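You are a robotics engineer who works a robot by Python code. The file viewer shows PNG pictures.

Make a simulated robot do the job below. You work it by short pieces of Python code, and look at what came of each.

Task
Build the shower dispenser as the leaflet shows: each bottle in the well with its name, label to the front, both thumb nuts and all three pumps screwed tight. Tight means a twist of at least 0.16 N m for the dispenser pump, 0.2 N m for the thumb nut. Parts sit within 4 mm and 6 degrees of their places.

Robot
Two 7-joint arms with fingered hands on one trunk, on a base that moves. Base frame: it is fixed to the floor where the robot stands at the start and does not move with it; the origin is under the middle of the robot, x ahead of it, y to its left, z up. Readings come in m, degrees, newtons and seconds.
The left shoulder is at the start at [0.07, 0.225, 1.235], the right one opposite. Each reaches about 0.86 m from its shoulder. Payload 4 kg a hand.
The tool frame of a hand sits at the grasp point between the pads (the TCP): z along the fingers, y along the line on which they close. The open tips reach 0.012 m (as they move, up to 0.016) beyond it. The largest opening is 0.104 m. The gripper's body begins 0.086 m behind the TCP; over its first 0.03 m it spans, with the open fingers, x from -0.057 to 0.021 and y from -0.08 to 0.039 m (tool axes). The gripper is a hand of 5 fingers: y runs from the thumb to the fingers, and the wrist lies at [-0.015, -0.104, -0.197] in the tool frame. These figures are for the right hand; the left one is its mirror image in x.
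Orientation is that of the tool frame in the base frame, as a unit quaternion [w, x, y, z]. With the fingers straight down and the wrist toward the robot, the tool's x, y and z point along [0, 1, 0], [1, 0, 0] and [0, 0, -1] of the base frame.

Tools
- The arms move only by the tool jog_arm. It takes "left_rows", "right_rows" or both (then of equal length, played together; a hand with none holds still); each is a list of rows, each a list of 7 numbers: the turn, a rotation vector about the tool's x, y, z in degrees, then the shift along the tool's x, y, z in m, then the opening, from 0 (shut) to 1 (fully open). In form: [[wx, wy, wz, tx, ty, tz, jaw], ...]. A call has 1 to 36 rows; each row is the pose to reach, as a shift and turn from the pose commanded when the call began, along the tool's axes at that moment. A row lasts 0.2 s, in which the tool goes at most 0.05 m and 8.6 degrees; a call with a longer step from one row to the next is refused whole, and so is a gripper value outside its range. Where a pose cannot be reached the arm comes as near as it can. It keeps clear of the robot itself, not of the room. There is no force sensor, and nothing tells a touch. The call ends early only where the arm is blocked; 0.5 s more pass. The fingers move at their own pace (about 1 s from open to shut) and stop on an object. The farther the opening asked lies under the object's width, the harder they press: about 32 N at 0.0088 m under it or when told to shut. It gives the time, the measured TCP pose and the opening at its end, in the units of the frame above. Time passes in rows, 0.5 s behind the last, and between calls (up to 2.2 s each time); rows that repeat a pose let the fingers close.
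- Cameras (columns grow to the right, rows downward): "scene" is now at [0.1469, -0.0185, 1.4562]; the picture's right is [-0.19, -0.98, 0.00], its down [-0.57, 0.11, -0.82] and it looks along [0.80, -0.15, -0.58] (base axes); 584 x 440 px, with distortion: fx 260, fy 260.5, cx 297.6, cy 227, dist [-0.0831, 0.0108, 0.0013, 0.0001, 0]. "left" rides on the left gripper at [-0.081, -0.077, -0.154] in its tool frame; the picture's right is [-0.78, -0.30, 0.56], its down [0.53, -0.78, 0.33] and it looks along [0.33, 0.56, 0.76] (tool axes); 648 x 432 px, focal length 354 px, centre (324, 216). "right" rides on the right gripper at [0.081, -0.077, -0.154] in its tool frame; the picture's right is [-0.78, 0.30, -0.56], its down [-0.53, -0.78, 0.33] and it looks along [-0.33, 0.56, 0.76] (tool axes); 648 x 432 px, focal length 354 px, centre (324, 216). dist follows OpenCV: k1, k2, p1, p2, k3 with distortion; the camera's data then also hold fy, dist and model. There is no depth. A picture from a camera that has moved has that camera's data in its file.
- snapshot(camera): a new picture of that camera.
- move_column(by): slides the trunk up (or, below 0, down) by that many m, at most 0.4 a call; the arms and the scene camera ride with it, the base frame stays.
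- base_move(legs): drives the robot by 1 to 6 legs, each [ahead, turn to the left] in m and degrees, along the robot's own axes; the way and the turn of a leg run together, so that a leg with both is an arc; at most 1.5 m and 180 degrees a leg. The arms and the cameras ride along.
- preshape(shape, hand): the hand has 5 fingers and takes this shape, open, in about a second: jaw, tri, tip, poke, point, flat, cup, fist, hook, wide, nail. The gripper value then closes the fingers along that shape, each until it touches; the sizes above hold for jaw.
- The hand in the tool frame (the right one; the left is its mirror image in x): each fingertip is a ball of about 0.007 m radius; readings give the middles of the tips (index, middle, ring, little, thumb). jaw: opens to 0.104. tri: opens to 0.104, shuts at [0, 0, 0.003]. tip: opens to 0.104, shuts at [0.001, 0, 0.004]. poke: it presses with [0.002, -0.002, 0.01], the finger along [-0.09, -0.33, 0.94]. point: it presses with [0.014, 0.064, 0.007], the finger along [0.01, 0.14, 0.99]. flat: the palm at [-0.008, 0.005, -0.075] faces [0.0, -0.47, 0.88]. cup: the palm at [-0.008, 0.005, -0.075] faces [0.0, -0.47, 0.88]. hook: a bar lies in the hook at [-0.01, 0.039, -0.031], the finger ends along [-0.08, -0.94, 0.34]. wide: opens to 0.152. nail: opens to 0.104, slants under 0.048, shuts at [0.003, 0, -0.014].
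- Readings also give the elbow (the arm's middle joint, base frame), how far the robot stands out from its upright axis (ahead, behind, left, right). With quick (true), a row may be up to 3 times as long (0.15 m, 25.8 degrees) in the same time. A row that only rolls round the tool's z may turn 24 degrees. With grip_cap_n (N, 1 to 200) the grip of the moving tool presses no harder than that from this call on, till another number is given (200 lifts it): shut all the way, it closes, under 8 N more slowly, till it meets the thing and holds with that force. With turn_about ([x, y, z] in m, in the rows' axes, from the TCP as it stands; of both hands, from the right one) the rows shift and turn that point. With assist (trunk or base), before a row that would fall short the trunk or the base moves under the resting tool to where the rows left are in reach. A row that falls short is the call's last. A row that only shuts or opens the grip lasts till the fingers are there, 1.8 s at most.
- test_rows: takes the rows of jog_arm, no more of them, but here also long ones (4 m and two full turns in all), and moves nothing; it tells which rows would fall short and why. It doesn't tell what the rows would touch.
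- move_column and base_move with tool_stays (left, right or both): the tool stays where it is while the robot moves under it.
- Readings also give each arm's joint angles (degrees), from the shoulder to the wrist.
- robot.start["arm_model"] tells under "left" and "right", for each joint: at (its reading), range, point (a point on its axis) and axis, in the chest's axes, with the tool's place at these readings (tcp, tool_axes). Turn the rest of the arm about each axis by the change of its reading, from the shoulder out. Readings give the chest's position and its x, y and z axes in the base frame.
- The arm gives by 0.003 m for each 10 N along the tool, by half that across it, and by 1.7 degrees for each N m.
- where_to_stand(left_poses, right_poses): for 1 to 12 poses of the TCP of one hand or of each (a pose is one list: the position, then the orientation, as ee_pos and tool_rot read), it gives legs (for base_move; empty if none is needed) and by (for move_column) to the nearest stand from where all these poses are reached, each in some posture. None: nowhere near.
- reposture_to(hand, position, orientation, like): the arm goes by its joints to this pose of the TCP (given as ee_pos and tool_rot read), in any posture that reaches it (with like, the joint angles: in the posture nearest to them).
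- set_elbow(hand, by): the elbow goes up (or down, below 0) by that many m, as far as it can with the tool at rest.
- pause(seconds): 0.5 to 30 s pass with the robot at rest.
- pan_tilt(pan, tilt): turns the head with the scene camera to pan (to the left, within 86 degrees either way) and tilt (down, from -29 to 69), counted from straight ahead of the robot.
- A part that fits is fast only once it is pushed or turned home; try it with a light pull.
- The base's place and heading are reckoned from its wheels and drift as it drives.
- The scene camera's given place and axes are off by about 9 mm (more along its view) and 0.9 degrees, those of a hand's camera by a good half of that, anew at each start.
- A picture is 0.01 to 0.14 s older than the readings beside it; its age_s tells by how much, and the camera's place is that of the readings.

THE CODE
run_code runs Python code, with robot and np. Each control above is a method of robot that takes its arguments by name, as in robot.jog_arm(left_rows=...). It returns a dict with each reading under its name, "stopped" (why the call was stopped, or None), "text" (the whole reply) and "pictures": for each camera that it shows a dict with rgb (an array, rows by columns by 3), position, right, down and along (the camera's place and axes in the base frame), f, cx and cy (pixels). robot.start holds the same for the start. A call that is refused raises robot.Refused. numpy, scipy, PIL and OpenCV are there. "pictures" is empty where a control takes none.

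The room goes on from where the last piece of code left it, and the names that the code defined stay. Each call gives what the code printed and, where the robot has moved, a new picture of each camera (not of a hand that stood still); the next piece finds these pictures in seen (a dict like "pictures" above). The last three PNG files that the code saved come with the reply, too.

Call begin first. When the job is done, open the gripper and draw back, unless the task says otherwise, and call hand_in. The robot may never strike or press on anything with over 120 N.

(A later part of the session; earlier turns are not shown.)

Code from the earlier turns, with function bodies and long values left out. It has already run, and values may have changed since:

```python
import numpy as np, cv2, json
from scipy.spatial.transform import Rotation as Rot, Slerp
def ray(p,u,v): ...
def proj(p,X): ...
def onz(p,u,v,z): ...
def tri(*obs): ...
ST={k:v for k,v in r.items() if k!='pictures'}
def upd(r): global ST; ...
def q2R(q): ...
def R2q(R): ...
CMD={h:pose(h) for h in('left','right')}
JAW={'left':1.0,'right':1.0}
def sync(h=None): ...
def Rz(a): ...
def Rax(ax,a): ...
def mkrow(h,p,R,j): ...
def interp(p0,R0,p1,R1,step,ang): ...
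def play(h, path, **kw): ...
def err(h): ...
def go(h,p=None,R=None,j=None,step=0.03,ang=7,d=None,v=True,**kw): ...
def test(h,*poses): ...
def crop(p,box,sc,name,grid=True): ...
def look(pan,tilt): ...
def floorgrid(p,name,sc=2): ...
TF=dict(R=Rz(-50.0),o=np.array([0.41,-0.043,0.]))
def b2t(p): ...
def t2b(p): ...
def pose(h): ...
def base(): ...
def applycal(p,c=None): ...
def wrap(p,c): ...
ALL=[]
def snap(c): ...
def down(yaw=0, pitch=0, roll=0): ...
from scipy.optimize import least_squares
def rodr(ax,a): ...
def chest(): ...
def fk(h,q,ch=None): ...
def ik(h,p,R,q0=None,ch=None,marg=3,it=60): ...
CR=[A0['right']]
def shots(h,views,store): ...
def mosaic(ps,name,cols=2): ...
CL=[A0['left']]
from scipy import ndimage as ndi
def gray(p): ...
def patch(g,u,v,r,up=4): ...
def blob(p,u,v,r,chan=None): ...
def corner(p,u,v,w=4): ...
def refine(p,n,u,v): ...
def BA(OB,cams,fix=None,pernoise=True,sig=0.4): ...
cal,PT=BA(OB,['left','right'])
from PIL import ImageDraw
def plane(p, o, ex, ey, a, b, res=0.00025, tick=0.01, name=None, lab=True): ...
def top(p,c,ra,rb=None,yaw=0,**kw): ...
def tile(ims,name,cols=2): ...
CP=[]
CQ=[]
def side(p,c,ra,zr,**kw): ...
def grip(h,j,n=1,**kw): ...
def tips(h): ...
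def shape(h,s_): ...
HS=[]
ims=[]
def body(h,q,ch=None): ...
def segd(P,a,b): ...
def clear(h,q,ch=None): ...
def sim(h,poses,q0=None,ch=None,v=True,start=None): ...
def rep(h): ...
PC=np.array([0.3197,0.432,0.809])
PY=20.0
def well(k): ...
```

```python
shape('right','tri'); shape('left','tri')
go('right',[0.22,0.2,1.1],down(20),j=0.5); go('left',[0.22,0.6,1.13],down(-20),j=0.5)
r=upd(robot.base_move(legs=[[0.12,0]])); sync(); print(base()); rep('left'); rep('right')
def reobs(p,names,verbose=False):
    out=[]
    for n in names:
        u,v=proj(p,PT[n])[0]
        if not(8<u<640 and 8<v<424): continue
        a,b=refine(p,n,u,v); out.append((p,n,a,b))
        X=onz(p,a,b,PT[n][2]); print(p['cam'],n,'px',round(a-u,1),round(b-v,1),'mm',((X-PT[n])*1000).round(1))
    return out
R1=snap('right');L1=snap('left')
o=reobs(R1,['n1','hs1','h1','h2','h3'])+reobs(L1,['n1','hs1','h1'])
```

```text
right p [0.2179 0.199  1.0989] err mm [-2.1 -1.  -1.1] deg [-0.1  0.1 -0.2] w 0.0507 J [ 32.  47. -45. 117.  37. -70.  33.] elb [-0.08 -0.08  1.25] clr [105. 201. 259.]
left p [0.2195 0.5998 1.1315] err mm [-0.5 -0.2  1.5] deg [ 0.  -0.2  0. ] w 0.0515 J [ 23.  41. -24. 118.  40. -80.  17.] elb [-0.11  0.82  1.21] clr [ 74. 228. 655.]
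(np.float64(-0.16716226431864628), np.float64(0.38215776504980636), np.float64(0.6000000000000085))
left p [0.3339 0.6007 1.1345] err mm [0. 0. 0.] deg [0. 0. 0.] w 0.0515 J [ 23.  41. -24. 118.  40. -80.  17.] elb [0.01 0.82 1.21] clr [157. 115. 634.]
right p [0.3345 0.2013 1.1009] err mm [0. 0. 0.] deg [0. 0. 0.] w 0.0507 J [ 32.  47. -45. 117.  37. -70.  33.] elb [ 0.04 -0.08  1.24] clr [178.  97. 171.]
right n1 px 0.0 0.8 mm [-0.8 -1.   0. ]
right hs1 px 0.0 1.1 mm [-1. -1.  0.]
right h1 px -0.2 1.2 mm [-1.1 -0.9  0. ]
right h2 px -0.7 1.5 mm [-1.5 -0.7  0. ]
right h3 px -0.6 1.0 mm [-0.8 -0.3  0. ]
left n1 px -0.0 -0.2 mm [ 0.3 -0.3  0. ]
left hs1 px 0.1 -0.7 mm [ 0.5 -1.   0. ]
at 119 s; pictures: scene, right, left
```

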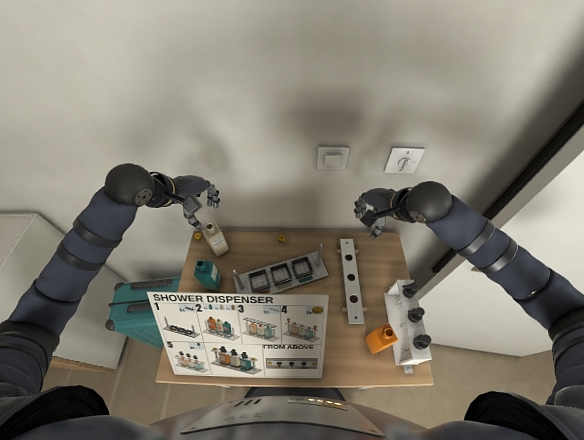

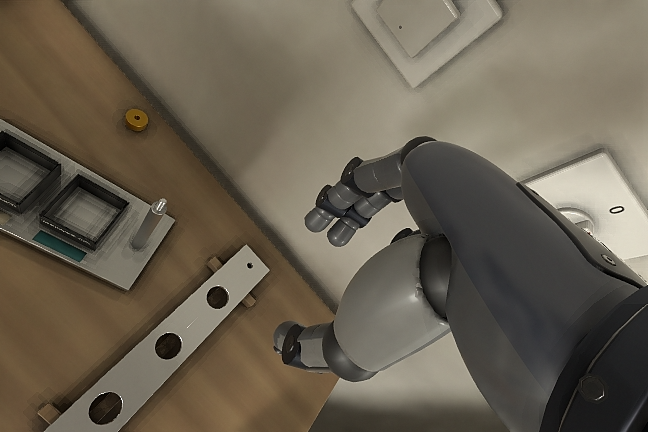

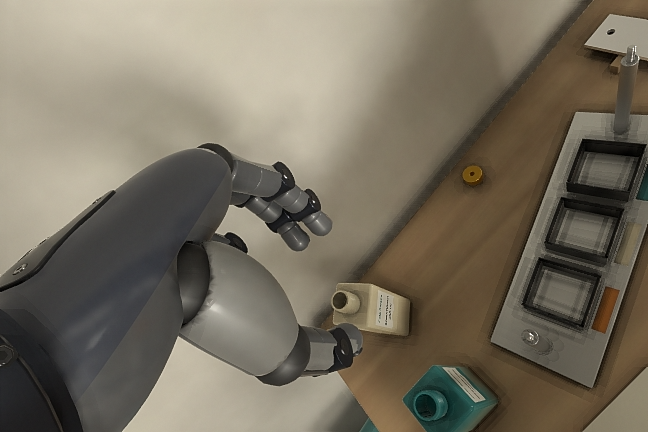

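```python
def shiftframe(d,yaw=0,about=(0,0,0)):
    # things seen at X+d (turned by yaw about 'about') get their old coordinates back
    old={h:(t2b(CMD[h][0]),TF['R']@CMD[h][1]) for h in CMD}
    a=np.array(about,float); TF['o']=t2b(a+np.array(d,float)-Rz(yaw)@a); TF['R']=TF['R']@Rz(yaw)
    for h in CMD: CMD[h]=(b2t(old[h][0]),TF['R'].T@old[h][1])
shiftframe([-0.0004,-0.0007,0])
def sgo(h,poses,minclr=0.012,**kw):
    o=sim(h,poses,v=False)
    if max(x[1] for x in o)>0.002 or min(x[3].min() for x in o)<minclr:
        sim(h,poses); raise RuntimeError('plan check failed')
    for p,R in poses:
        r=go(h,p,R,**kw)
        if r.get('stopped'): raise RuntimeError('stopped')
    return r
sgo('left',[([0.293,0.66,1.03],down(-10))]); La=snap('left')
sgo('left',[([0.293,0.66,0.975],down(-10))]); Lb=snap('left')
tile([top(p,[0.293,0.66,z],0.045,res=0.0002) for p in(La,Lb) for z in(0.945,0.919,0.80)],'a.png',3)
```

```text
left p [0.2979 0.6604 1.0263] err mm [ 4.9  0.4 -3.7] deg [-0.1  0.7 -0.2] w 0.0515 J [  2.  46. -19. 115.  31. -63.  22.] elb [-0.08  0.84  1.2 ] clr [ 78. 151. 681.]
left p [0.3007 0.66   0.9711] err mm [ 7.7  0.  -3.9] deg [-0.1  0.7 -0.2] w 0.0513 J [  1.  42. -21. 108.  27. -55.  20.] elb [-0.08  0.82  1.19] clr [ 50. 150. 679.]
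at 121 s; pictures: scene, right, left, a.png
```

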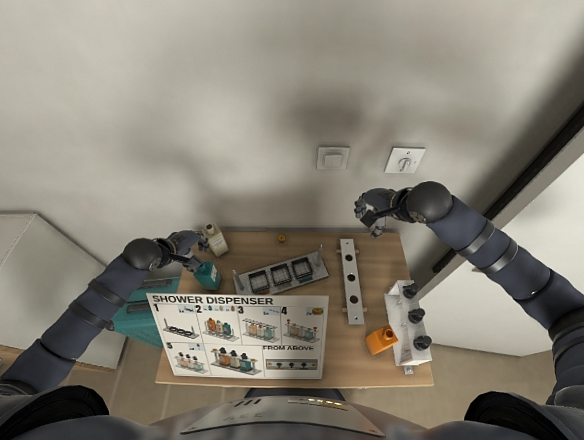

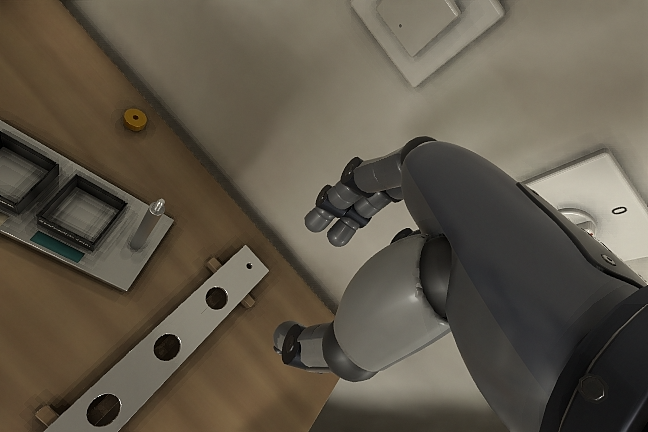

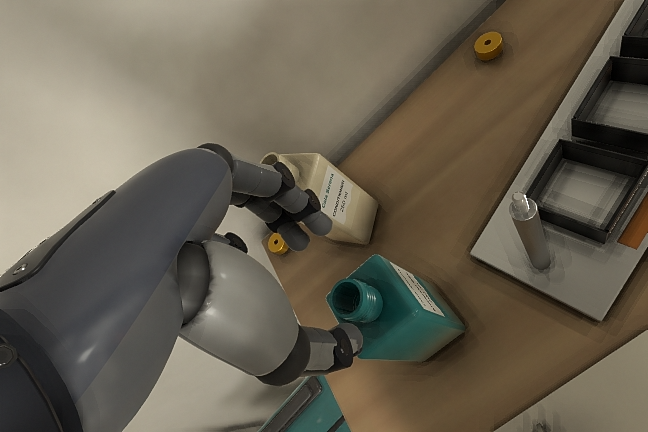

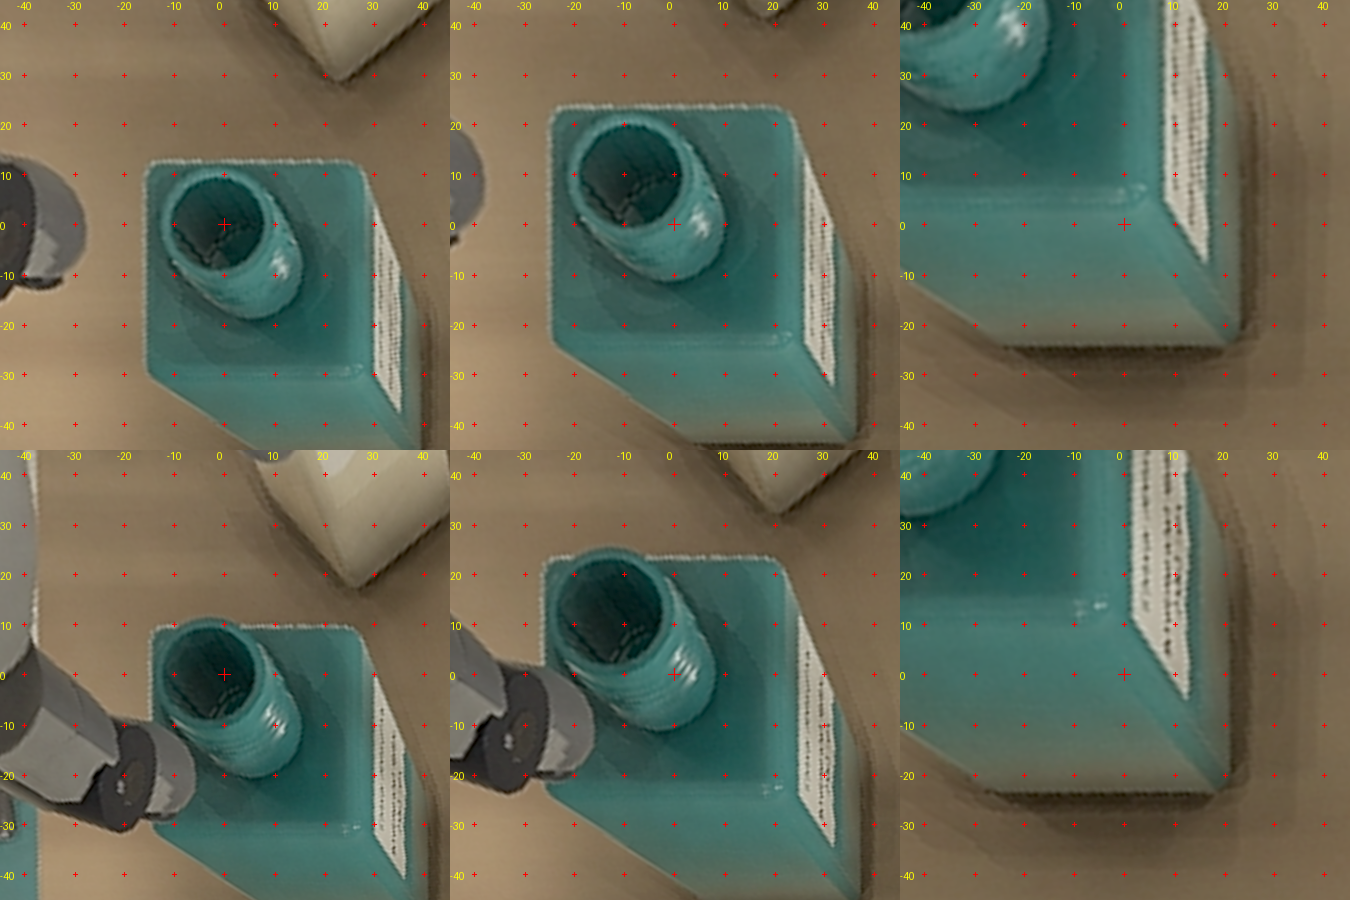

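```python
def refresh(t=0.5): return upd(robot.pause(seconds=t))
def fine(h,p=None,R=None,v=True,**kw):
    p0,R0=CMD[h]; p=p0 if p is None else np.array(p,float); R=R0 if R is None else R
    sync(h); return go(h,p,R,v=v,**kw)
refresh(); sync()
TE=np.array([0.2932,0.6617]); g=np.r_[TE-0.001*np.array([1,0]),0]
go('left',g+[0,0,0.965],down(-10),j=0.45); fine('left')
go('left',g+[0,0,0.9365],step=0.01); La=snap('left')
grip('left',0,n=3,grip_cap_n=25); rep('left'); print(tips('left')*1000); Lb=snap('left')
go('left',d=[0,0,0.02],step=0.007); Lc=snap('left'); print(tips('left')*1000)
tile([crop(p,(230,170,500,400),2.4,None) for p in(La,Lb,Lc)],'a.png',3)
```

```text
left p [0.2889 0.6612 0.9641] err mm [-3.3 -0.5 -0.9] deg [-0.1 -0.5  0.4] w 0.0424 J [ -2.  42. -20. 108.  25. -53.  22.] elb [-0.09  0.82  1.18] clr [ 35. 161. 681.]
left p [0.2925 0.6608 0.9661] err mm [ 0.3 -0.9  1.1] deg [-0.1  0.2 -0.2] w 0.0445 J [ -1.  42. -21. 108.  26. -54.  21.] elb [-0.09  0.82  1.19] clr [ 41. 156. 681.]
left p [0.2921 0.6636 0.9375] err mm [-0.1  1.9  1. ] deg [-0.1  0.2 -0.2] w 0.0445 J [ -2.  41. -22. 103.  25. -49.  20.] elb [-0.09  0.82  1.18] clr [ 17. 157. 682.]
left p [0.2923 0.6636 0.9375] err mm [0.1 1.9 1. ] deg [-0.1  0.  -0.2] w 0.0118 J [ -2.  40. -22. 103.  25. -49.  20.] elb [-0.09  0.82  1.18] clr [ 17. 157. 682.]
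[[ -9.1  14.1   4.2]
 [ 10.2  12.1   3.9]
 [ 25.   -7.5 -58.7]
 [ 36.6  -7.1 -64.8]
 [ -0.9 -14.4   3. ]]
left p [0.2925 0.6613 0.9586] err mm [ 0.3 -0.4  2.1] deg [-0.1  0.2 -0.2] w 0.0111 J [ -2.  42. -21. 107.  26. -52.  20.] elb [-0.09  0.82  1.18] clr [ 34. 158. 681.]
[[ -8.   13.2   3.8]
 [  8.7  12.3   4.7]
 [ 25.1  -5.9 -65.4]
 [ 36.9  -5.7 -69.9]
 [ -1.4 -15.4   2.6]]
at 127 s; pictures: scene, left, a.png
```

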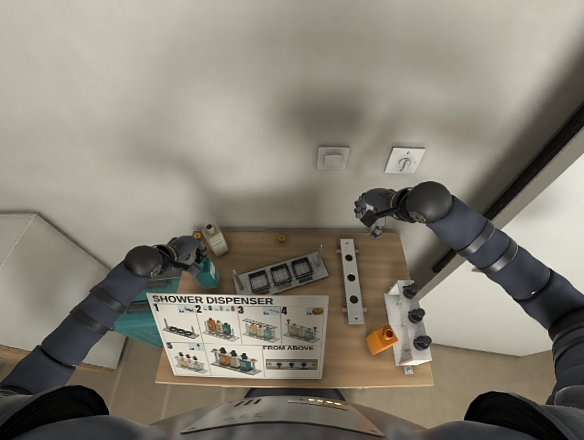

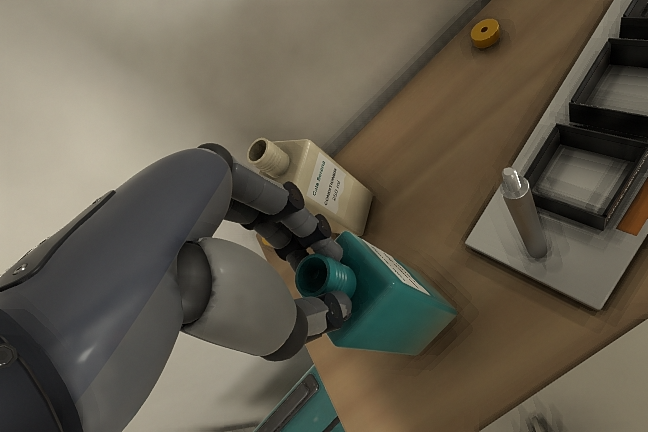

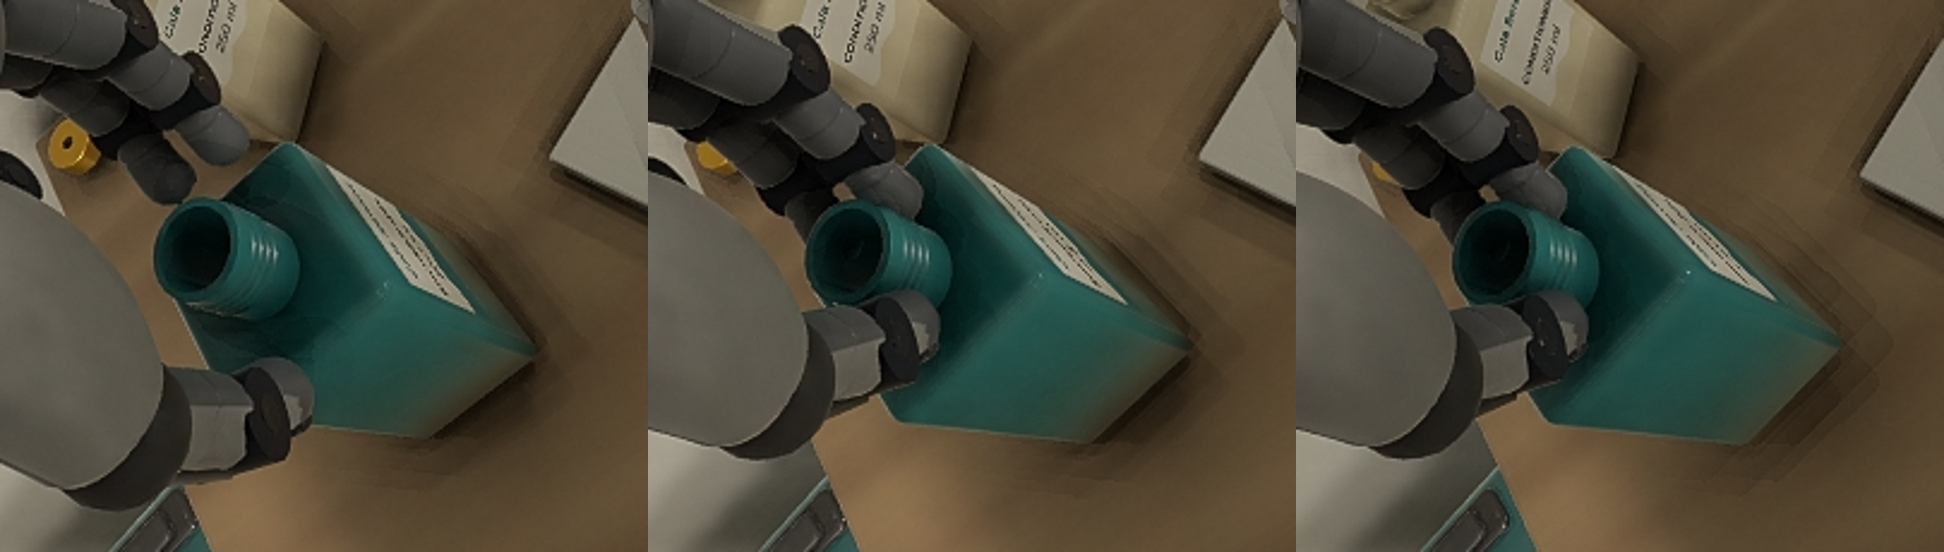

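```python
for p in CL[1:5]+[La,Lc]:
    t,R=p['tcp']; print((R.T@(p['p0']-t)*1000).round(1), np.degrees(Rot.from_matrix(R.T@p['R0']).as_rotvec()).round(2))
W=well(-1)
sgo('left',[([0.293,0.66,1.12],down(-10)),([W[0],W[1],1.12],down(-80)),([W[0],W[1],0.985],down(-80))],step=0.025,ang=6)
La=snap('left'); p,R=pose('left')
def wellview(L,k,zb,name='a.png',zs=None):
    W=well(k); zs=zs or (0.833,zb,zb+0.119)
    tile([top(L,[W[0],W[1],z],0.05,yaw=PY,res=0.0002) for z in zs],name,3)
wellview(La,-1,p[2]-0.1375)
```

```text
[ -81.1  -77.7 -154.9] [ -38.81  -38.4  -143.56]
[ -82.7  -78.3 -155.4] [ -38.58  -38.37 -143.7 ]
[ -84.3  -76.9 -154.4] [ -38.6   -38.6  -143.57]
[ -81.3  -78.  -155.4] [ -38.59  -38.66 -143.5 ]
[ -83.4  -76.3 -154.2] [ -38.6   -38.53 -143.56]
[ -81.1  -77.1 -154.2] [ -38.58  -38.59 -143.68]
left p [0.2948 0.6601 1.1207] err mm [1.8 0.1 0.7] deg [ 0.   0.1 -0.2] w 0.0112 J [  9.  51. -14. 126.  39. -76.  26.] elb [-0.05  0.86  1.23] clr [122. 154. 679.]
left p [0.3457 0.3617 1.1213] err mm [0.4 0.2 1.3] deg [ 0.1  0.3 -0.5] w 0.0115 J [ 46.  15. -47.  90.  63. -79. -29.] elb [0.14 0.68 1.22] clr [ 96.  97. 413.]
left p [0.3447 0.3632 0.9855] err mm [-0.6  1.6  0.5] deg [ 0.1  0.3 -0.3] w 0.0109 J [ 37.  13. -51.  76.  60. -64. -43.] elb [0.11 0.67 1.18] clr [ 65. 108. 413.]
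at 134 s; pictures: scene, left, a.png
```

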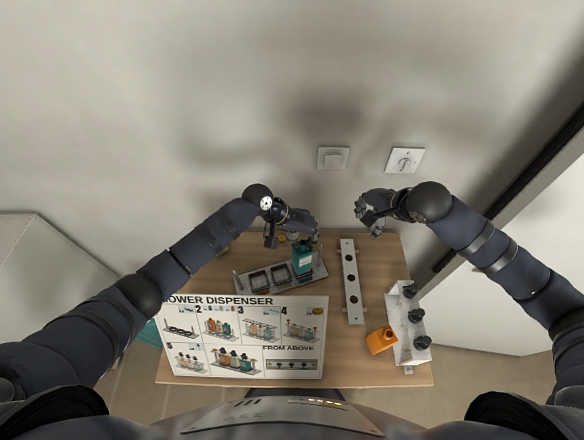

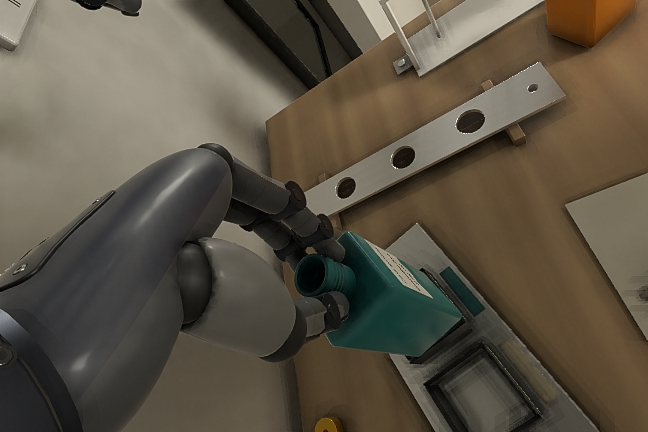

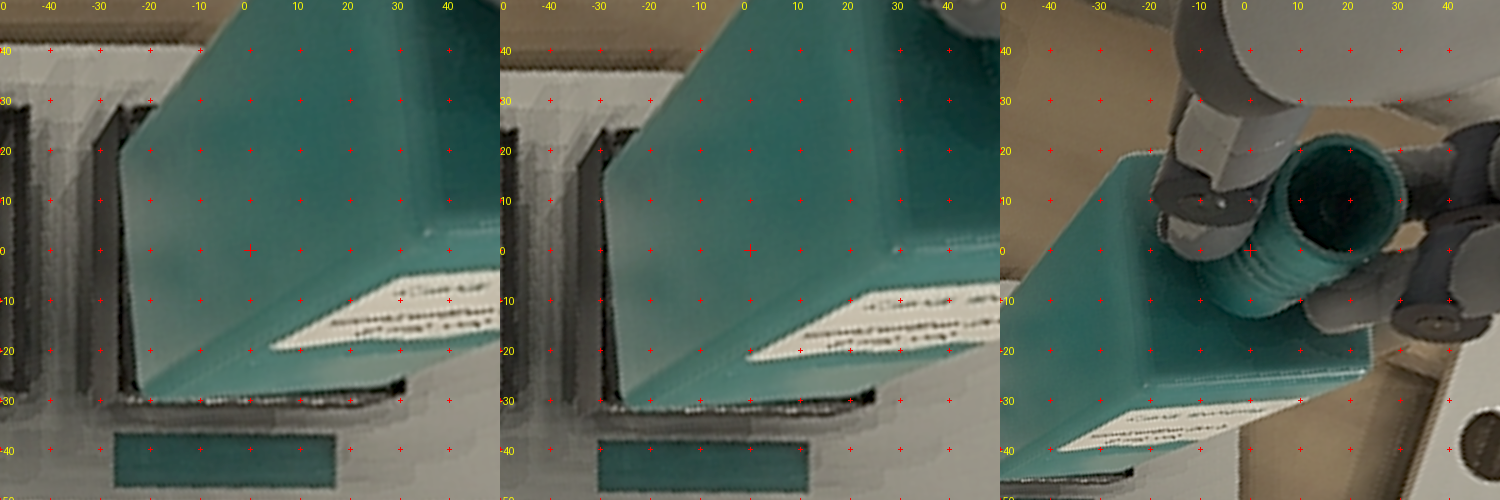

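```python
def unit(v): return v/np.linalg.norm(v,axis=-1,keepdims=True)
def seg(a,b,n=12,m=0.08):
    t=np.linspace(m,1-m,n)[:,None]; a=np.array(a,float);b=np.array(b,float)
    return a+(b-a)*t, np.tile(unit(b-a),(n,1))
def circ(c,R,r,n=24,a0=0,a1=360):
    t=np.radians(np.linspace(a0,a1,n,endpoint=(a1-a0<360)))[:,None]
    return c+r*(np.cos(t)*R[:,0]+np.sin(t)*R[:,1]), -np.sin(t)*R[:,0]+np.cos(t)*R[:,1]
def boxsil(cam,c,R,half,rc,sel=None):
    # silhouette edges of a rounded box; sel: fixed list of edges
    hi=np.array(half)-rc; v=R.T@(cam-c); out=[]; S=[]
    if sel is None:
        sel=[]
        for k in range(3):
            i,j=[a for a in range(3) if a!=k]
            for si in(-1,1):
                for sj in(-1,1):
                    if (si*v[i]>half[i])!=(sj*v[j]>half[j]): sel.append((k,i,j,si,sj))
    for k,i,j,si,sj in sel:
        a=np.zeros(3);a[i]=si*hi[i];a[j]=sj*hi[j]; e=np.eye(3)[k]
        n=unit(np.cross(e,v-a)); n*=np.sign(n[i]*si+n[j]*sj); a=a+rc*n
        out.append(seg(c+R@(a-e*hi[k]),c+R@(a+e*hi[k]),n=14 if half[k]<0.04 else 22))
    return out,sel
def cat(E): return np.vstack([e[0] for e in E]),np.vstack([e[1] for e in E])
def findedge(p,P,T,sr,pol=None):
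    uv=proj(p,P); t=unit(proj(p,P+1e-4*T)-uv); n=np.c_[-t[:,1],t[:,0]]
    ss=np.arange(-sr-1,sr+1.01,0.25); img=p.get('_f')
    if img is None: img=p['_f']=cv2.GaussianBlur(np.sqrt(p['rgb'].astype(np.float32))*16,(0,0),0.6)
    prof=0
    for o in(-1,0,1):
        xy=(uv[:,None]+ss[None,:,None]*n[:,None]+o*t[:,None]-0.5).astype(np.float32)
        prof=prof+cv2.remap(img,xy[...,0],xy[...,1],cv2.INTER_LINEAR,borderMode=cv2.BORDER_REPLICATE)/3
    d=prof[:,4:]-prof[:,:-4]; g=np.linalg.norm(d,axis=2); s2=ss[2:-2]
    if pol is not None: g=g*(d.sum(2)*np.asarray(pol).reshape(-1,1)>=0)
    k=np.argmax(g*np.exp(-0.5*(s2/(1.2*sr))**2),1); r=np.arange(len(k)); kk=np.clip(k,1,len(s2)-2)
    a,b,c=g[r,kk-1],g[r,kk],g[r,kk+1]; off=np.clip(0.5*(a-c)/np.where(abs(a-2*b+c)>1e-6,a-2*b+c,-1e-6),-1,1)*0.25
    ok=(k>0)&(k<len(s2)-1)&(b>4)&(uv[:,0]>3)&(uv[:,0]<p['rgb'].shape[1]-3)&(uv[:,1]>3)&(uv[:,1]<p['rgb'].shape[0]-3)
    return uv+n*(s2[kk]+off)[:,None],n,ok
def efit(ps,model,x0,sd,srs=(6,4,2.5,1.5,1.5),mask=None,v=True):
    x0=np.array(x0,float);x=x0.copy();sd=np.array(sd,float)
    for sr in srs:
        M=[]
        for p in ps:
            P,T=model(x,p)[:2]; q,n,ok=findedge(p,P,T,sr)
            if mask is not None: ok&=mask(p,q)
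            M.append((q,n,ok))
        def res(y):
            xx=x0+y*sd
            return np.concatenate([(((proj(p,model(xx,p)[0])-q)*n).sum(1))[ok]/0.5 for p,(q,n,ok) in zip(ps,M)]+[y])
        s_=least_squares(res,(x-x0)/sd,loss='cauchy',f_scale=max(1,sr/2)); x=x0+s_.x*sd
    r=s_.fun[:-len(x)]*0.5; e=np.sqrt(np.diag(np.linalg.inv(s_.jac.T@s_.jac+1e-9*np.eye(len(x)))))*sd
    if v: print('fit',x,'sd',e,'inl %d/%d'%((abs(r)<0.7).sum(),sum(len(m[2]) for m in M)))
    return x
def overlay(p,P,sc=4,box=None,pad=25,name=None,gam=0.7):
    uv=proj(p,P)
    if box is None: box=(max(0,int(uv[:,0].min()-pad)),max(0,int(uv[:,1].min()-pad)),min(648,int(uv[:,0].max()+pad)),min(432,int(uv[:,1].max()+pad)))
    im=crop((255*(p['rgb']/255.)**gam).astype(np.uint8),box,sc,None); d=ImageDraw.Draw(im)
    for u,v in (uv-box[:2])*sc: d.ellipse([u-1,v-1,u+1,v+1],fill=(255,0,0))
    if name: im.save(name)
    return im
def Rpose(yaw,tx,ty): return Rot.from_rotvec(np.radians([tx,ty,0])).as_matrix()@Rz(yaw)
BD=dict(w=0.024,H=0.119,top=0.147,ri=0.009,rc=0.002)
def bottle_model(sels):
    # x: foot centre xyz, yaw, tilt about X, about Y [, w,H,top,ri]
    def m(x,p):
        R=Rpose(*x[3:6]); w,Hh,tp,ri=x[6:10] if len(x)>6 else (BD['w'],BD['H'],BD['top'],BD['ri'])
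        E,sels[p['id']]=boxsil(p['position'],x[:3]+R[:,2]*Hh/2,R,(w,w,Hh/2),BD['rc'],sels.get(p['id']))
        E.append(circ(x[:3]+R[:,2]*tp,R,ri,30)); return cat(E)
    return m
ps=[CQ[2],CQ[3],CQ[4],CP[1],CP[2],CP[3]]; m=bottle_model({})
x=efit(ps,m,[0.1076,0.139,0.8,112,0,0,0.024,0.119,0.146,0.009],[.003,.003,.003,3,.01,.01,.002,.004,.004,.002],srs=(4,2.5,1.5,1.5))
tile([overlay(p,m(x,p)[0]) for p in ps],'a.png',3)
ps=[CL[1],CL[2],CL[3]]+[p for p in ALL if p['cam']=='left'][-7:-4]; m=bottle_model({})
x2=efit(ps,m,[0.2932,0.6617,0.8,90,0,0,0.024,0.119,0.146,0.009],[.003,.003,.003,3,.01,.01,.002,.004,.004,.002],srs=(4,2.5,1.5,1.5))
```

```text
fit [  0.107    0.1375   0.8014 110.3528  -0.5968  -0.0004   0.0243   0.1179   0.144    0.0093] sd [0.0001 0.0001 0.0008 0.1778 0.058  0.0099 0.     0.0008 0.0009 0.0001] inl 415/736
fit [ 0.291   0.6599  0.8056 90.4919 -0.0029 -0.0013  0.0236  0.1186  0.1456  0.0091] sd [0.0002 0.0002 0.0009 0.2094 0.0111 0.0101 0.0001 0.0007 0.0007 0.0001] inl 523/780
at 134 s; pictures: a.png
```

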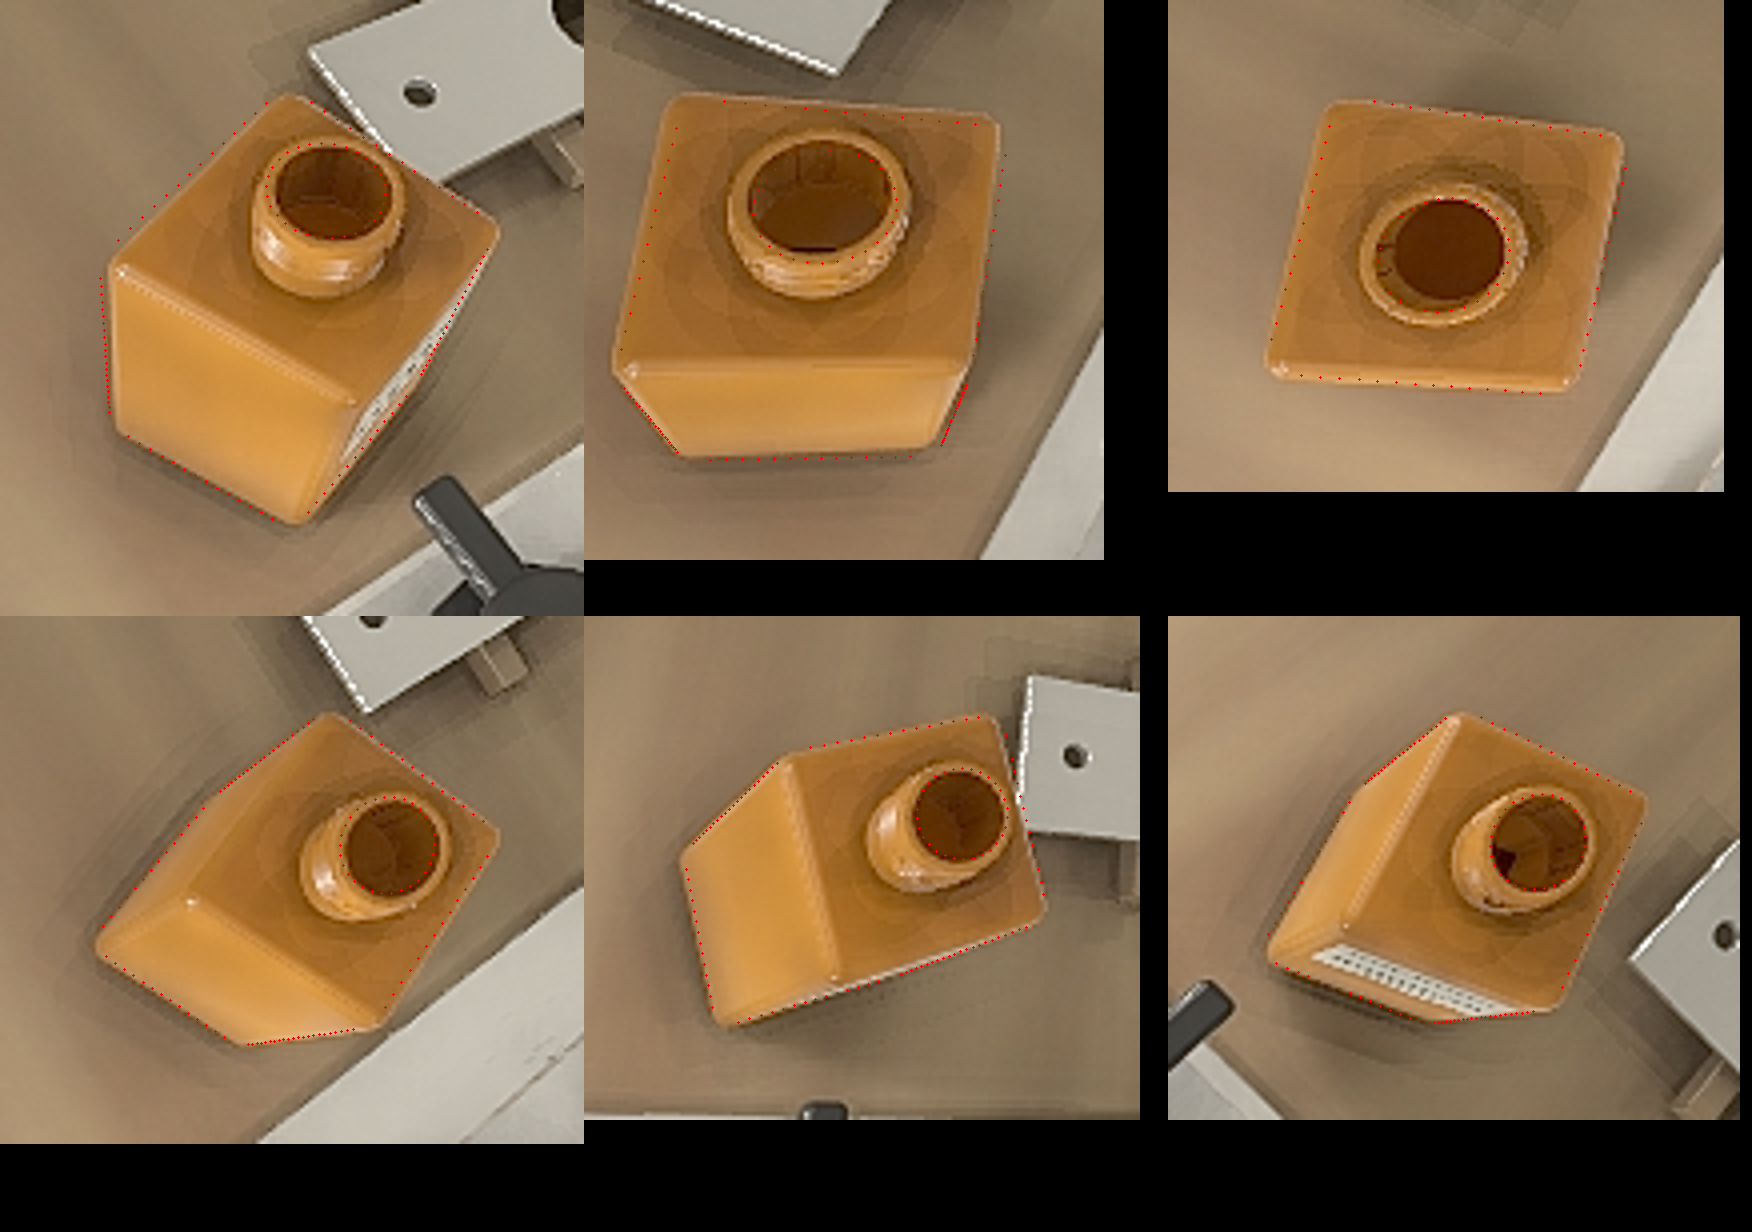

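```python
MOUNT={}
for h in('left','right'):
    ps=[p for p in ALL if p['cam']==h]
    t=np.array([p['tcp'][1].T@(p['p0']-p['tcp'][0]) for p in ps]); Rm=Rot.from_matrix(np.array([p['tcp'][1].T@p['R0'] for p in ps])).mean().as_matrix()
    print(h,len(ps),np.median(t,0)*1000,t.std(0)*1000); MOUNT[h]=(t.mean(0),Rm)
MOUNT['left']=(np.array([-0.0813,-0.077,-0.1542]),MOUNT['left'][1]) if False else MOUNT['left']
def mixpose(A,B,w):
    return A[0]*(1-w)+B[0]*w, A[1]@Rot.from_rotvec(w*Rot.from_matrix(A[1].T@B[1]).as_rotvec()).as_matrix()
def setpose(p,T):
    t,Rm=MOUNT[p['cam']]; p['T']=T; p['p0']=T[0]+T[1]@t; p['R0']=T[1]@Rm; applycal(p)
def fuse(p):
    t,Rm=MOUNT[p['cam']]; R=p['R0']@Rm.T; setpose(p,mixpose(p['tcp'],(p['p0']-R@t,R),0.5))
for p in ALL:
    if p['cam']!='scene': fuse(p)
def snap(c,learn=None):
    r=robot.snapshot(camera=c); p=wrap(r['pictures'][c],c); p['id']=len(ALL); ALL.append(p)
    if c!='scene':
        fuse(p); p['cmd']=CMD[c]
        if learn: CMD[c]=mixpose(CMD[c],p['T'],learn); setpose(p,CMD[c])
    return p
def efit(ps,model,x0,sd,srs=(6,4,2.5,1.5,1.5),mask=None,v=True,slack=0.0):
    nx=len(x0); k=len(ps) if slack else 0
    x0=np.r_[x0,np.zeros(3*k)];x=x0.copy();sd=np.r_[sd,np.full(3*k,slack)]
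    off=lambda x,i: x[nx+3*i:nx+3*i+3] if k else 0
    for sr in srs:
        M=[]
        for i,p in enumerate(ps):
            o=model(x[:nx],p); q,n,ok=findedge(p,o[0]+off(x,i),o[1],sr,o[2] if len(o)>2 else None)
            if mask is not None: ok&=mask(p,q)
            M.append((q,n,ok))
        def res(y):
            xx=x0+y*sd
            return np.concatenate([(((proj(p,model(xx[:nx],p)[0]+off(xx,i))-q)*n).sum(1))[ok]/0.5 for i,(p,(q,n,ok)) in enumerate(zip(ps,M))]+[y])
        nd=sum(m[2].sum() for m in M); fs=max(1,sr/2)
        def loss(z):
            rho=np.empty((3,len(z))); zz=z/fs**2; rho[0]=fs**2*np.log1p(zz); rho[1]=1/(1+zz); rho[2]=-1/(1+zz)**2/fs**2
            rho[0,nd:]=z[nd:]*4; rho[1,nd:]=4; rho[2,nd:]=0; return rho
        s_=least_squares(res,(x-x0)/sd,loss=loss); x=x0+s_.x*sd
    r=s_.fun[:nd]*0.5
    if v: print('fit',x[:nx],'inl %d/%d'%((abs(r)<0.7).sum(),sum(len(m[2]) for m in M)),('slack %.1f'%(1000*x[nx:].std()) if k else ''))
    efit.off=[off(x,i) for i in range(len(ps))]
    return x[:nx]
ps=[CQ[1],CQ[2],CQ[3],CP[0],CP[1],CP[2],CP[3]]; m=bottle_model({})
xo=efit(ps,m,[0.1076,0.139,0.8,112,0,0,0.024,0.119,0.146,0.009],[.003,.003,.001,3,.01,.01,.002,.004,.004,.002],srs=(4,2.5,1.5,1.5),slack=0.0007)
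ps=[CL[1],CL[2],CL[3]]+[p for p in ALL if p['cam']=='left'][-7:-4]; m=bottle_model({})
x2=efit(ps,m,[0.2932,0.6617,0.8,90,0,0,0.024,0.119,0.146,0.009],[.003,.003,.001,3,.01,.01,.002,.004,.004,.002],srs=(4,2.5,1.5,1.5),slack=0.0007)
ps=[CL[0],CL[1],CL[2],CL[4],CL[5],CL[7]]; m=bottle_model({})
xb=efit(ps,m,[0.425,0.6615,0.8,40,0,0,0.024,0.119,0.146,0.009],[.003,.003,.001,3,.01,.01,.002,.004,.004,.002],srs=(4,2.5,1.5,1.5),slack=0.0007)
PD=dict(hl=0.155,hw=0.05,wo=0.0285,wh=0.024,t=0.009)
def plate_model(sels,wells=(-1,0,1)):
    # x: centre of the top face xyz, yaw [, hl,hw,wo,wh,t]
    def m(x,p):
        R=Rz(x[3]); hl,hw,wo,wh,t=x[4:9] if len(x)>4 else [PD[k] for k in('hl','hw','wo','wh','t')]
        E,sels[p['id']]=boxsil(p['position'],x[:3]-[0,0,t/2],R,(hw,hl,t/2),0.0,sels.get(p['id']))
        E=[e for e in E if abs(e[1][0,2])<0.5]
        for k in wells:
            e,sels[p['id'],k]=boxsil(p['position'],x[:3]+R@[0,0.075*k,wh/2],R,(wo,wo,wh/2),0.0,sels.get((p['id'],k)))
            E+=[a for a in e if abs(a[1][0,2])<0.5]
        return cat(E)
    return m
ps=[CL[2],CL[3],CL[6],CL[8],CR[3],CR[4],CR[10],CR[11],CR[12]]; m=plate_model({})
xp=efit(ps,m,np.r_[PC,20,0.155,0.05,0.0285,0.024,0.009],[.003,.003,.002,2,.002,.002,.002,.003,.003],srs=(3,2,1.5,1.5),slack=0.0007)
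tile([overlay(ps[i],m(xp,ps[i])[0]+efit.off[i],3) for i in(3,6)],'a.png',2)
```

```text
left 28 [ -81.2364  -76.3524 -154.1962] [1.1401 1.0591 0.7746]
right 30 [  82.2494  -76.5236 -153.9987] [0.947  0.8684 0.8249]
fit [  0.1077   0.1387   0.7992 111.8698  -0.0053  -0.0022   0.0245   0.1173   0.1455   0.0093] inl 843/910 slack 0.6
fit [ 0.2931  0.6612  0.7997 89.9085 -0.0004  0.0006  0.0239  0.1201  0.1474  0.0092] inl 686/780 slack 0.6
fit [ 0.4252  0.6613  0.8007 40.1582  0.0001 -0.0002  0.0246  0.1188  0.1447  0.0091] inl 729/780 slack 0.7
fit [ 0.3199  0.4319  0.8079 19.9402  0.1546  0.0499  0.0284  0.0267  0.0014] inl 1866/2304 slack 0.9
at 134 s; pictures: a.png
```

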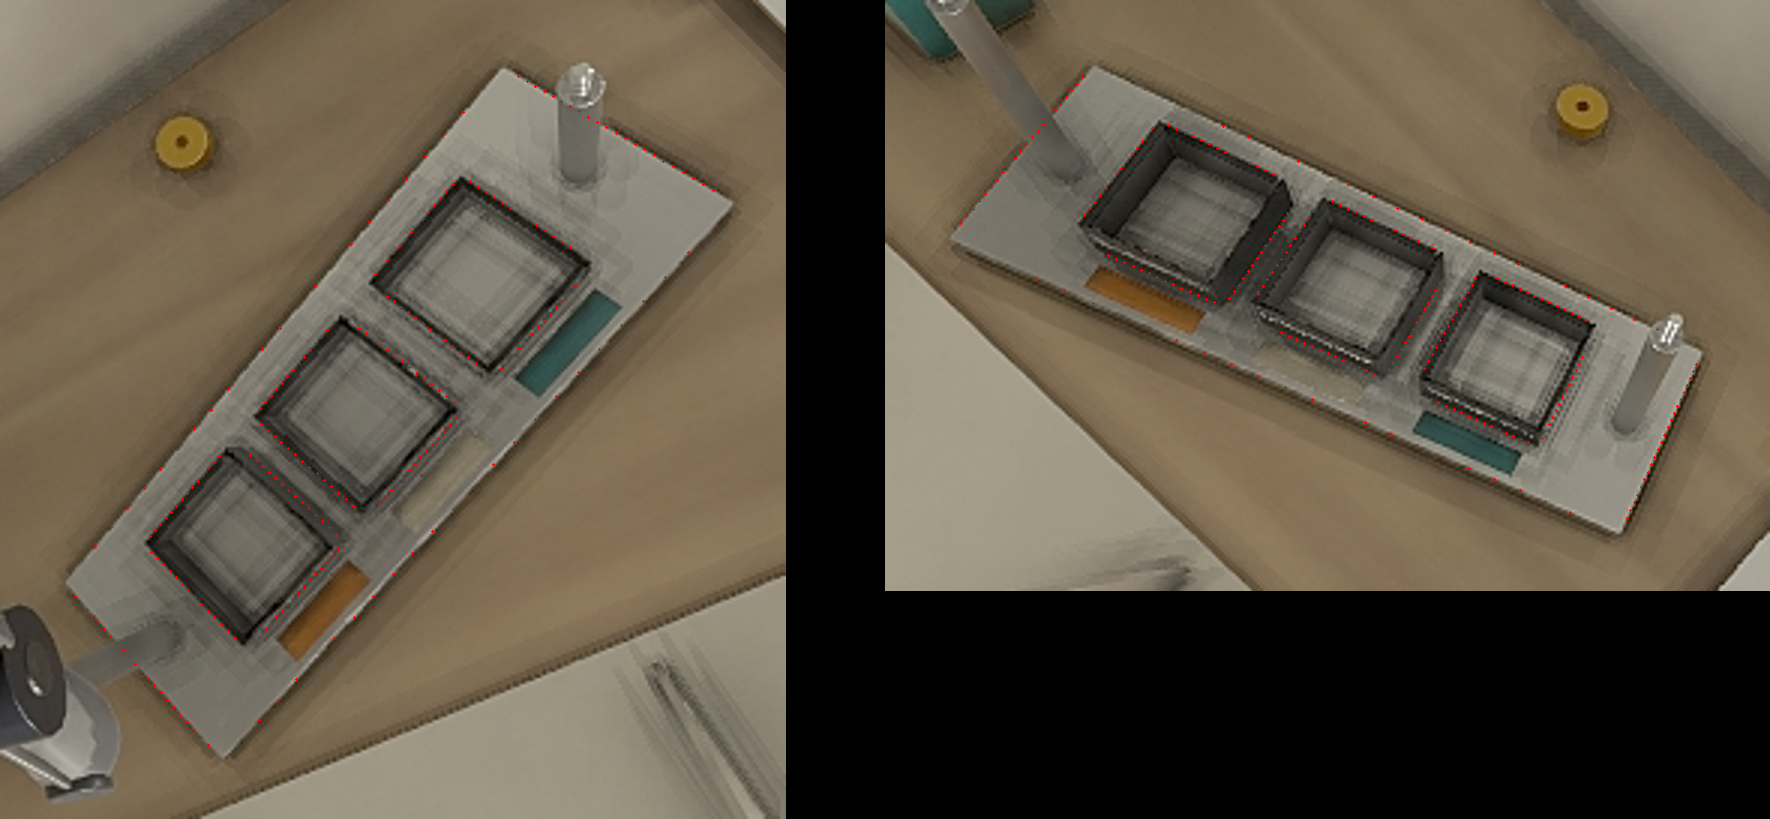

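```python
PC=xp[:3].copy(); PY=xp[3]; PD.update(hl=0.1547,hw=0.05,wo=0.0284,wh=0.026,t=0.0015); BD.update(w=0.0242,H=0.119,top=0.146,ri=0.0092)
def colmask(col):
    def f(p,q):
        hsv=cv2.cvtColor(p['rgb'],cv2.COLOR_RGB2HSV); Hh,S_,V_=hsv[...,0],hsv[...,1],hsv[...,2]
        m={'teal':(Hh>70)&(Hh<100)&(S_>40),'orange':(Hh>5)&(Hh<22)&(S_>165),'beige':(Hh>14)&(Hh<30)&(S_>50)&(V_>70)}[col]
        m=ndi.binary_dilation(ndi.binary_opening(m),iterations=3)
        return m[np.clip(q[:,1].astype(int),0,431),np.clip(q[:,0].astype(int),0,647)]
    return f
def handmask(h):
    # rough outline of palm and thumb in the hand camera when nearly shut
    poly=np.array([(0,432),(0,285),(100,195),(160,150),(212,140),(300,182),(335,222),(345,255),(300,262),(292,285),(352,292),(354,325),(310,348),(275,364),(182,335),(150,400),(135,432)])
    if h=='right': poly=np.c_[648-poly[:,0],poly[:,1]]
    m=np.ones((432,648),np.uint8); cv2.fillPoly(m,[poly.astype(np.int32)],0)
    return lambda p,q: m[np.clip(q[:,1].astype(int),0,431),np.clip(q[:,0].astype(int),0,647)]>0
def fitplate(p,wells=(-1,0,1),srs=(4,2,1.5),excl=None):
    m=plate_model({},wells); hm=handmask(p['cam'])
    mk=hm if excl is None else (lambda p,q: hm(p,q)&~excl(p,q))
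    x=efit([p],m,np.r_[PC,PY],[.003,.003,.0008,1],srs=srs,mask=mk); return x,m(x,p)[0]
def fitheld(p,col,x0,srs=(8,5,3,2,1.5)):
    m=bottle_model({}); hm=handmask(p['cam']); cm=colmask(col)
    x=efit([p],m,x0,[.006,.006,.0015,5,4,4],srs=srs,mask=lambda p,q: hm(p,q)&cm(p,q)); return x,m(x,p)[0]
La=snap('left'); T=La['T']
xh,Ph=fitheld(La,'teal',np.r_[T[0][:2]+Rz(PY)[:2,:2]@[-0.005,0.002],T[0][2]-0.1375,23,0,1.5])
xq,Pq=fitplate(La,excl=colmask('teal'))
overlay(La,np.vstack([Ph,Pq]),4,box=(280,200,580,432),name='a.png')
```

```text
fit [ 0.3383  0.3642  0.8474 24.9552  1.5546  2.6886] inl 65/130 
fit [ 0.3218  0.4313  0.808  19.3479] inl 75/256
at 134 s; pictures: a.png
```

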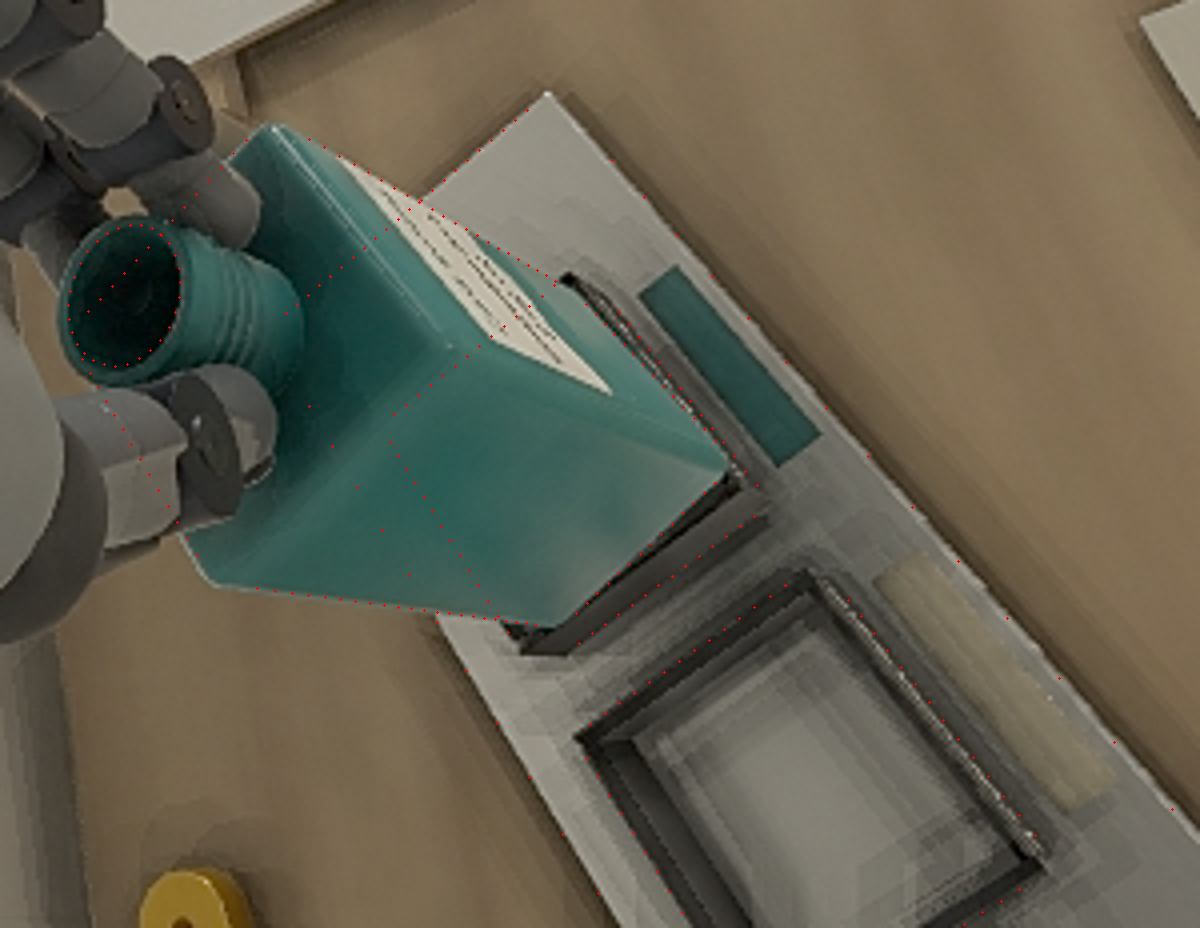

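```python
def carry(h,cur,tgt,**kw):
    # cur,tgt: (p,R) of the held thing; moves the hand by the same rigid step
    D=tgt[1]@cur[1].T; p,R=CMD[h]
    return go(h,tgt[0]+D@(p-cur[0]),D@R,**kw)
def align(h,col,k,xh,xq,z):
    W=xq[:3]+Rz(xq[3])@[0,0.075*k,0]; yaw=(xq[3]+PY)/2
    print('foot - well mm',((xh[:2]-W[:2])*1000).round(1),'yaw',round(xh[3]-yaw,1),'tilt',xh[4:6].round(1))
    carry(h,(xh[:3],Rpose(*xh[3:6])),(np.r_[W[:2],z],Rz(yaw)),step=0.008,ang=3)
    p=snap(h); xh,Ph=fitheld(p,col,np.r_[W[:2],z,yaw,0,0],srs=(5,3,2,1.5)); xq,Pq=fitplate(p,excl=colmask(col))
    W=xq[:3]+Rz(xq[3])@[0,0.075*k,0]
    print('now foot - well mm',((xh[:2]-W[:2])*1000).round(1),'z',xh[2].round(4),'yaw',round(xh[3]-xq[3],1),'tilt',xh[4:6].round(1))
    overlay(p,np.vstack([Ph,Pq]),3.5,box=(280,170,600,432) if h=='left' else (48,170,368,432),name='a.png')
    return xh,xq
xh,xq=align('left','teal',-1,xh,xq,0.841)
```

```text
foot - well mm [-8.4  3.6] yaw 5.3 tilt [1.6 2.7]
left p [0.3474 0.3612 0.9783] err mm [ 0.1 -0.4 -0.5] deg [ 0.1  0.1 -0.1] w 0.0109 J [ 37.  13. -51.  75.  63. -63. -52.] elb [0.1  0.67 1.18] clr [ 62. 111. 413.]
fit [ 0.3495  0.3592  0.8399 19.4191  0.0426 -0.2341] inl 69/130 
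fit [ 0.3227  0.4325  0.8082 19.5477] inl 58/256 
now foot - well mm [ 1.6 -2.7] z 0.8399 yaw -0.1 tilt [ 0.  -0.2]
at 135 s; pictures: scene, left, a.png
```

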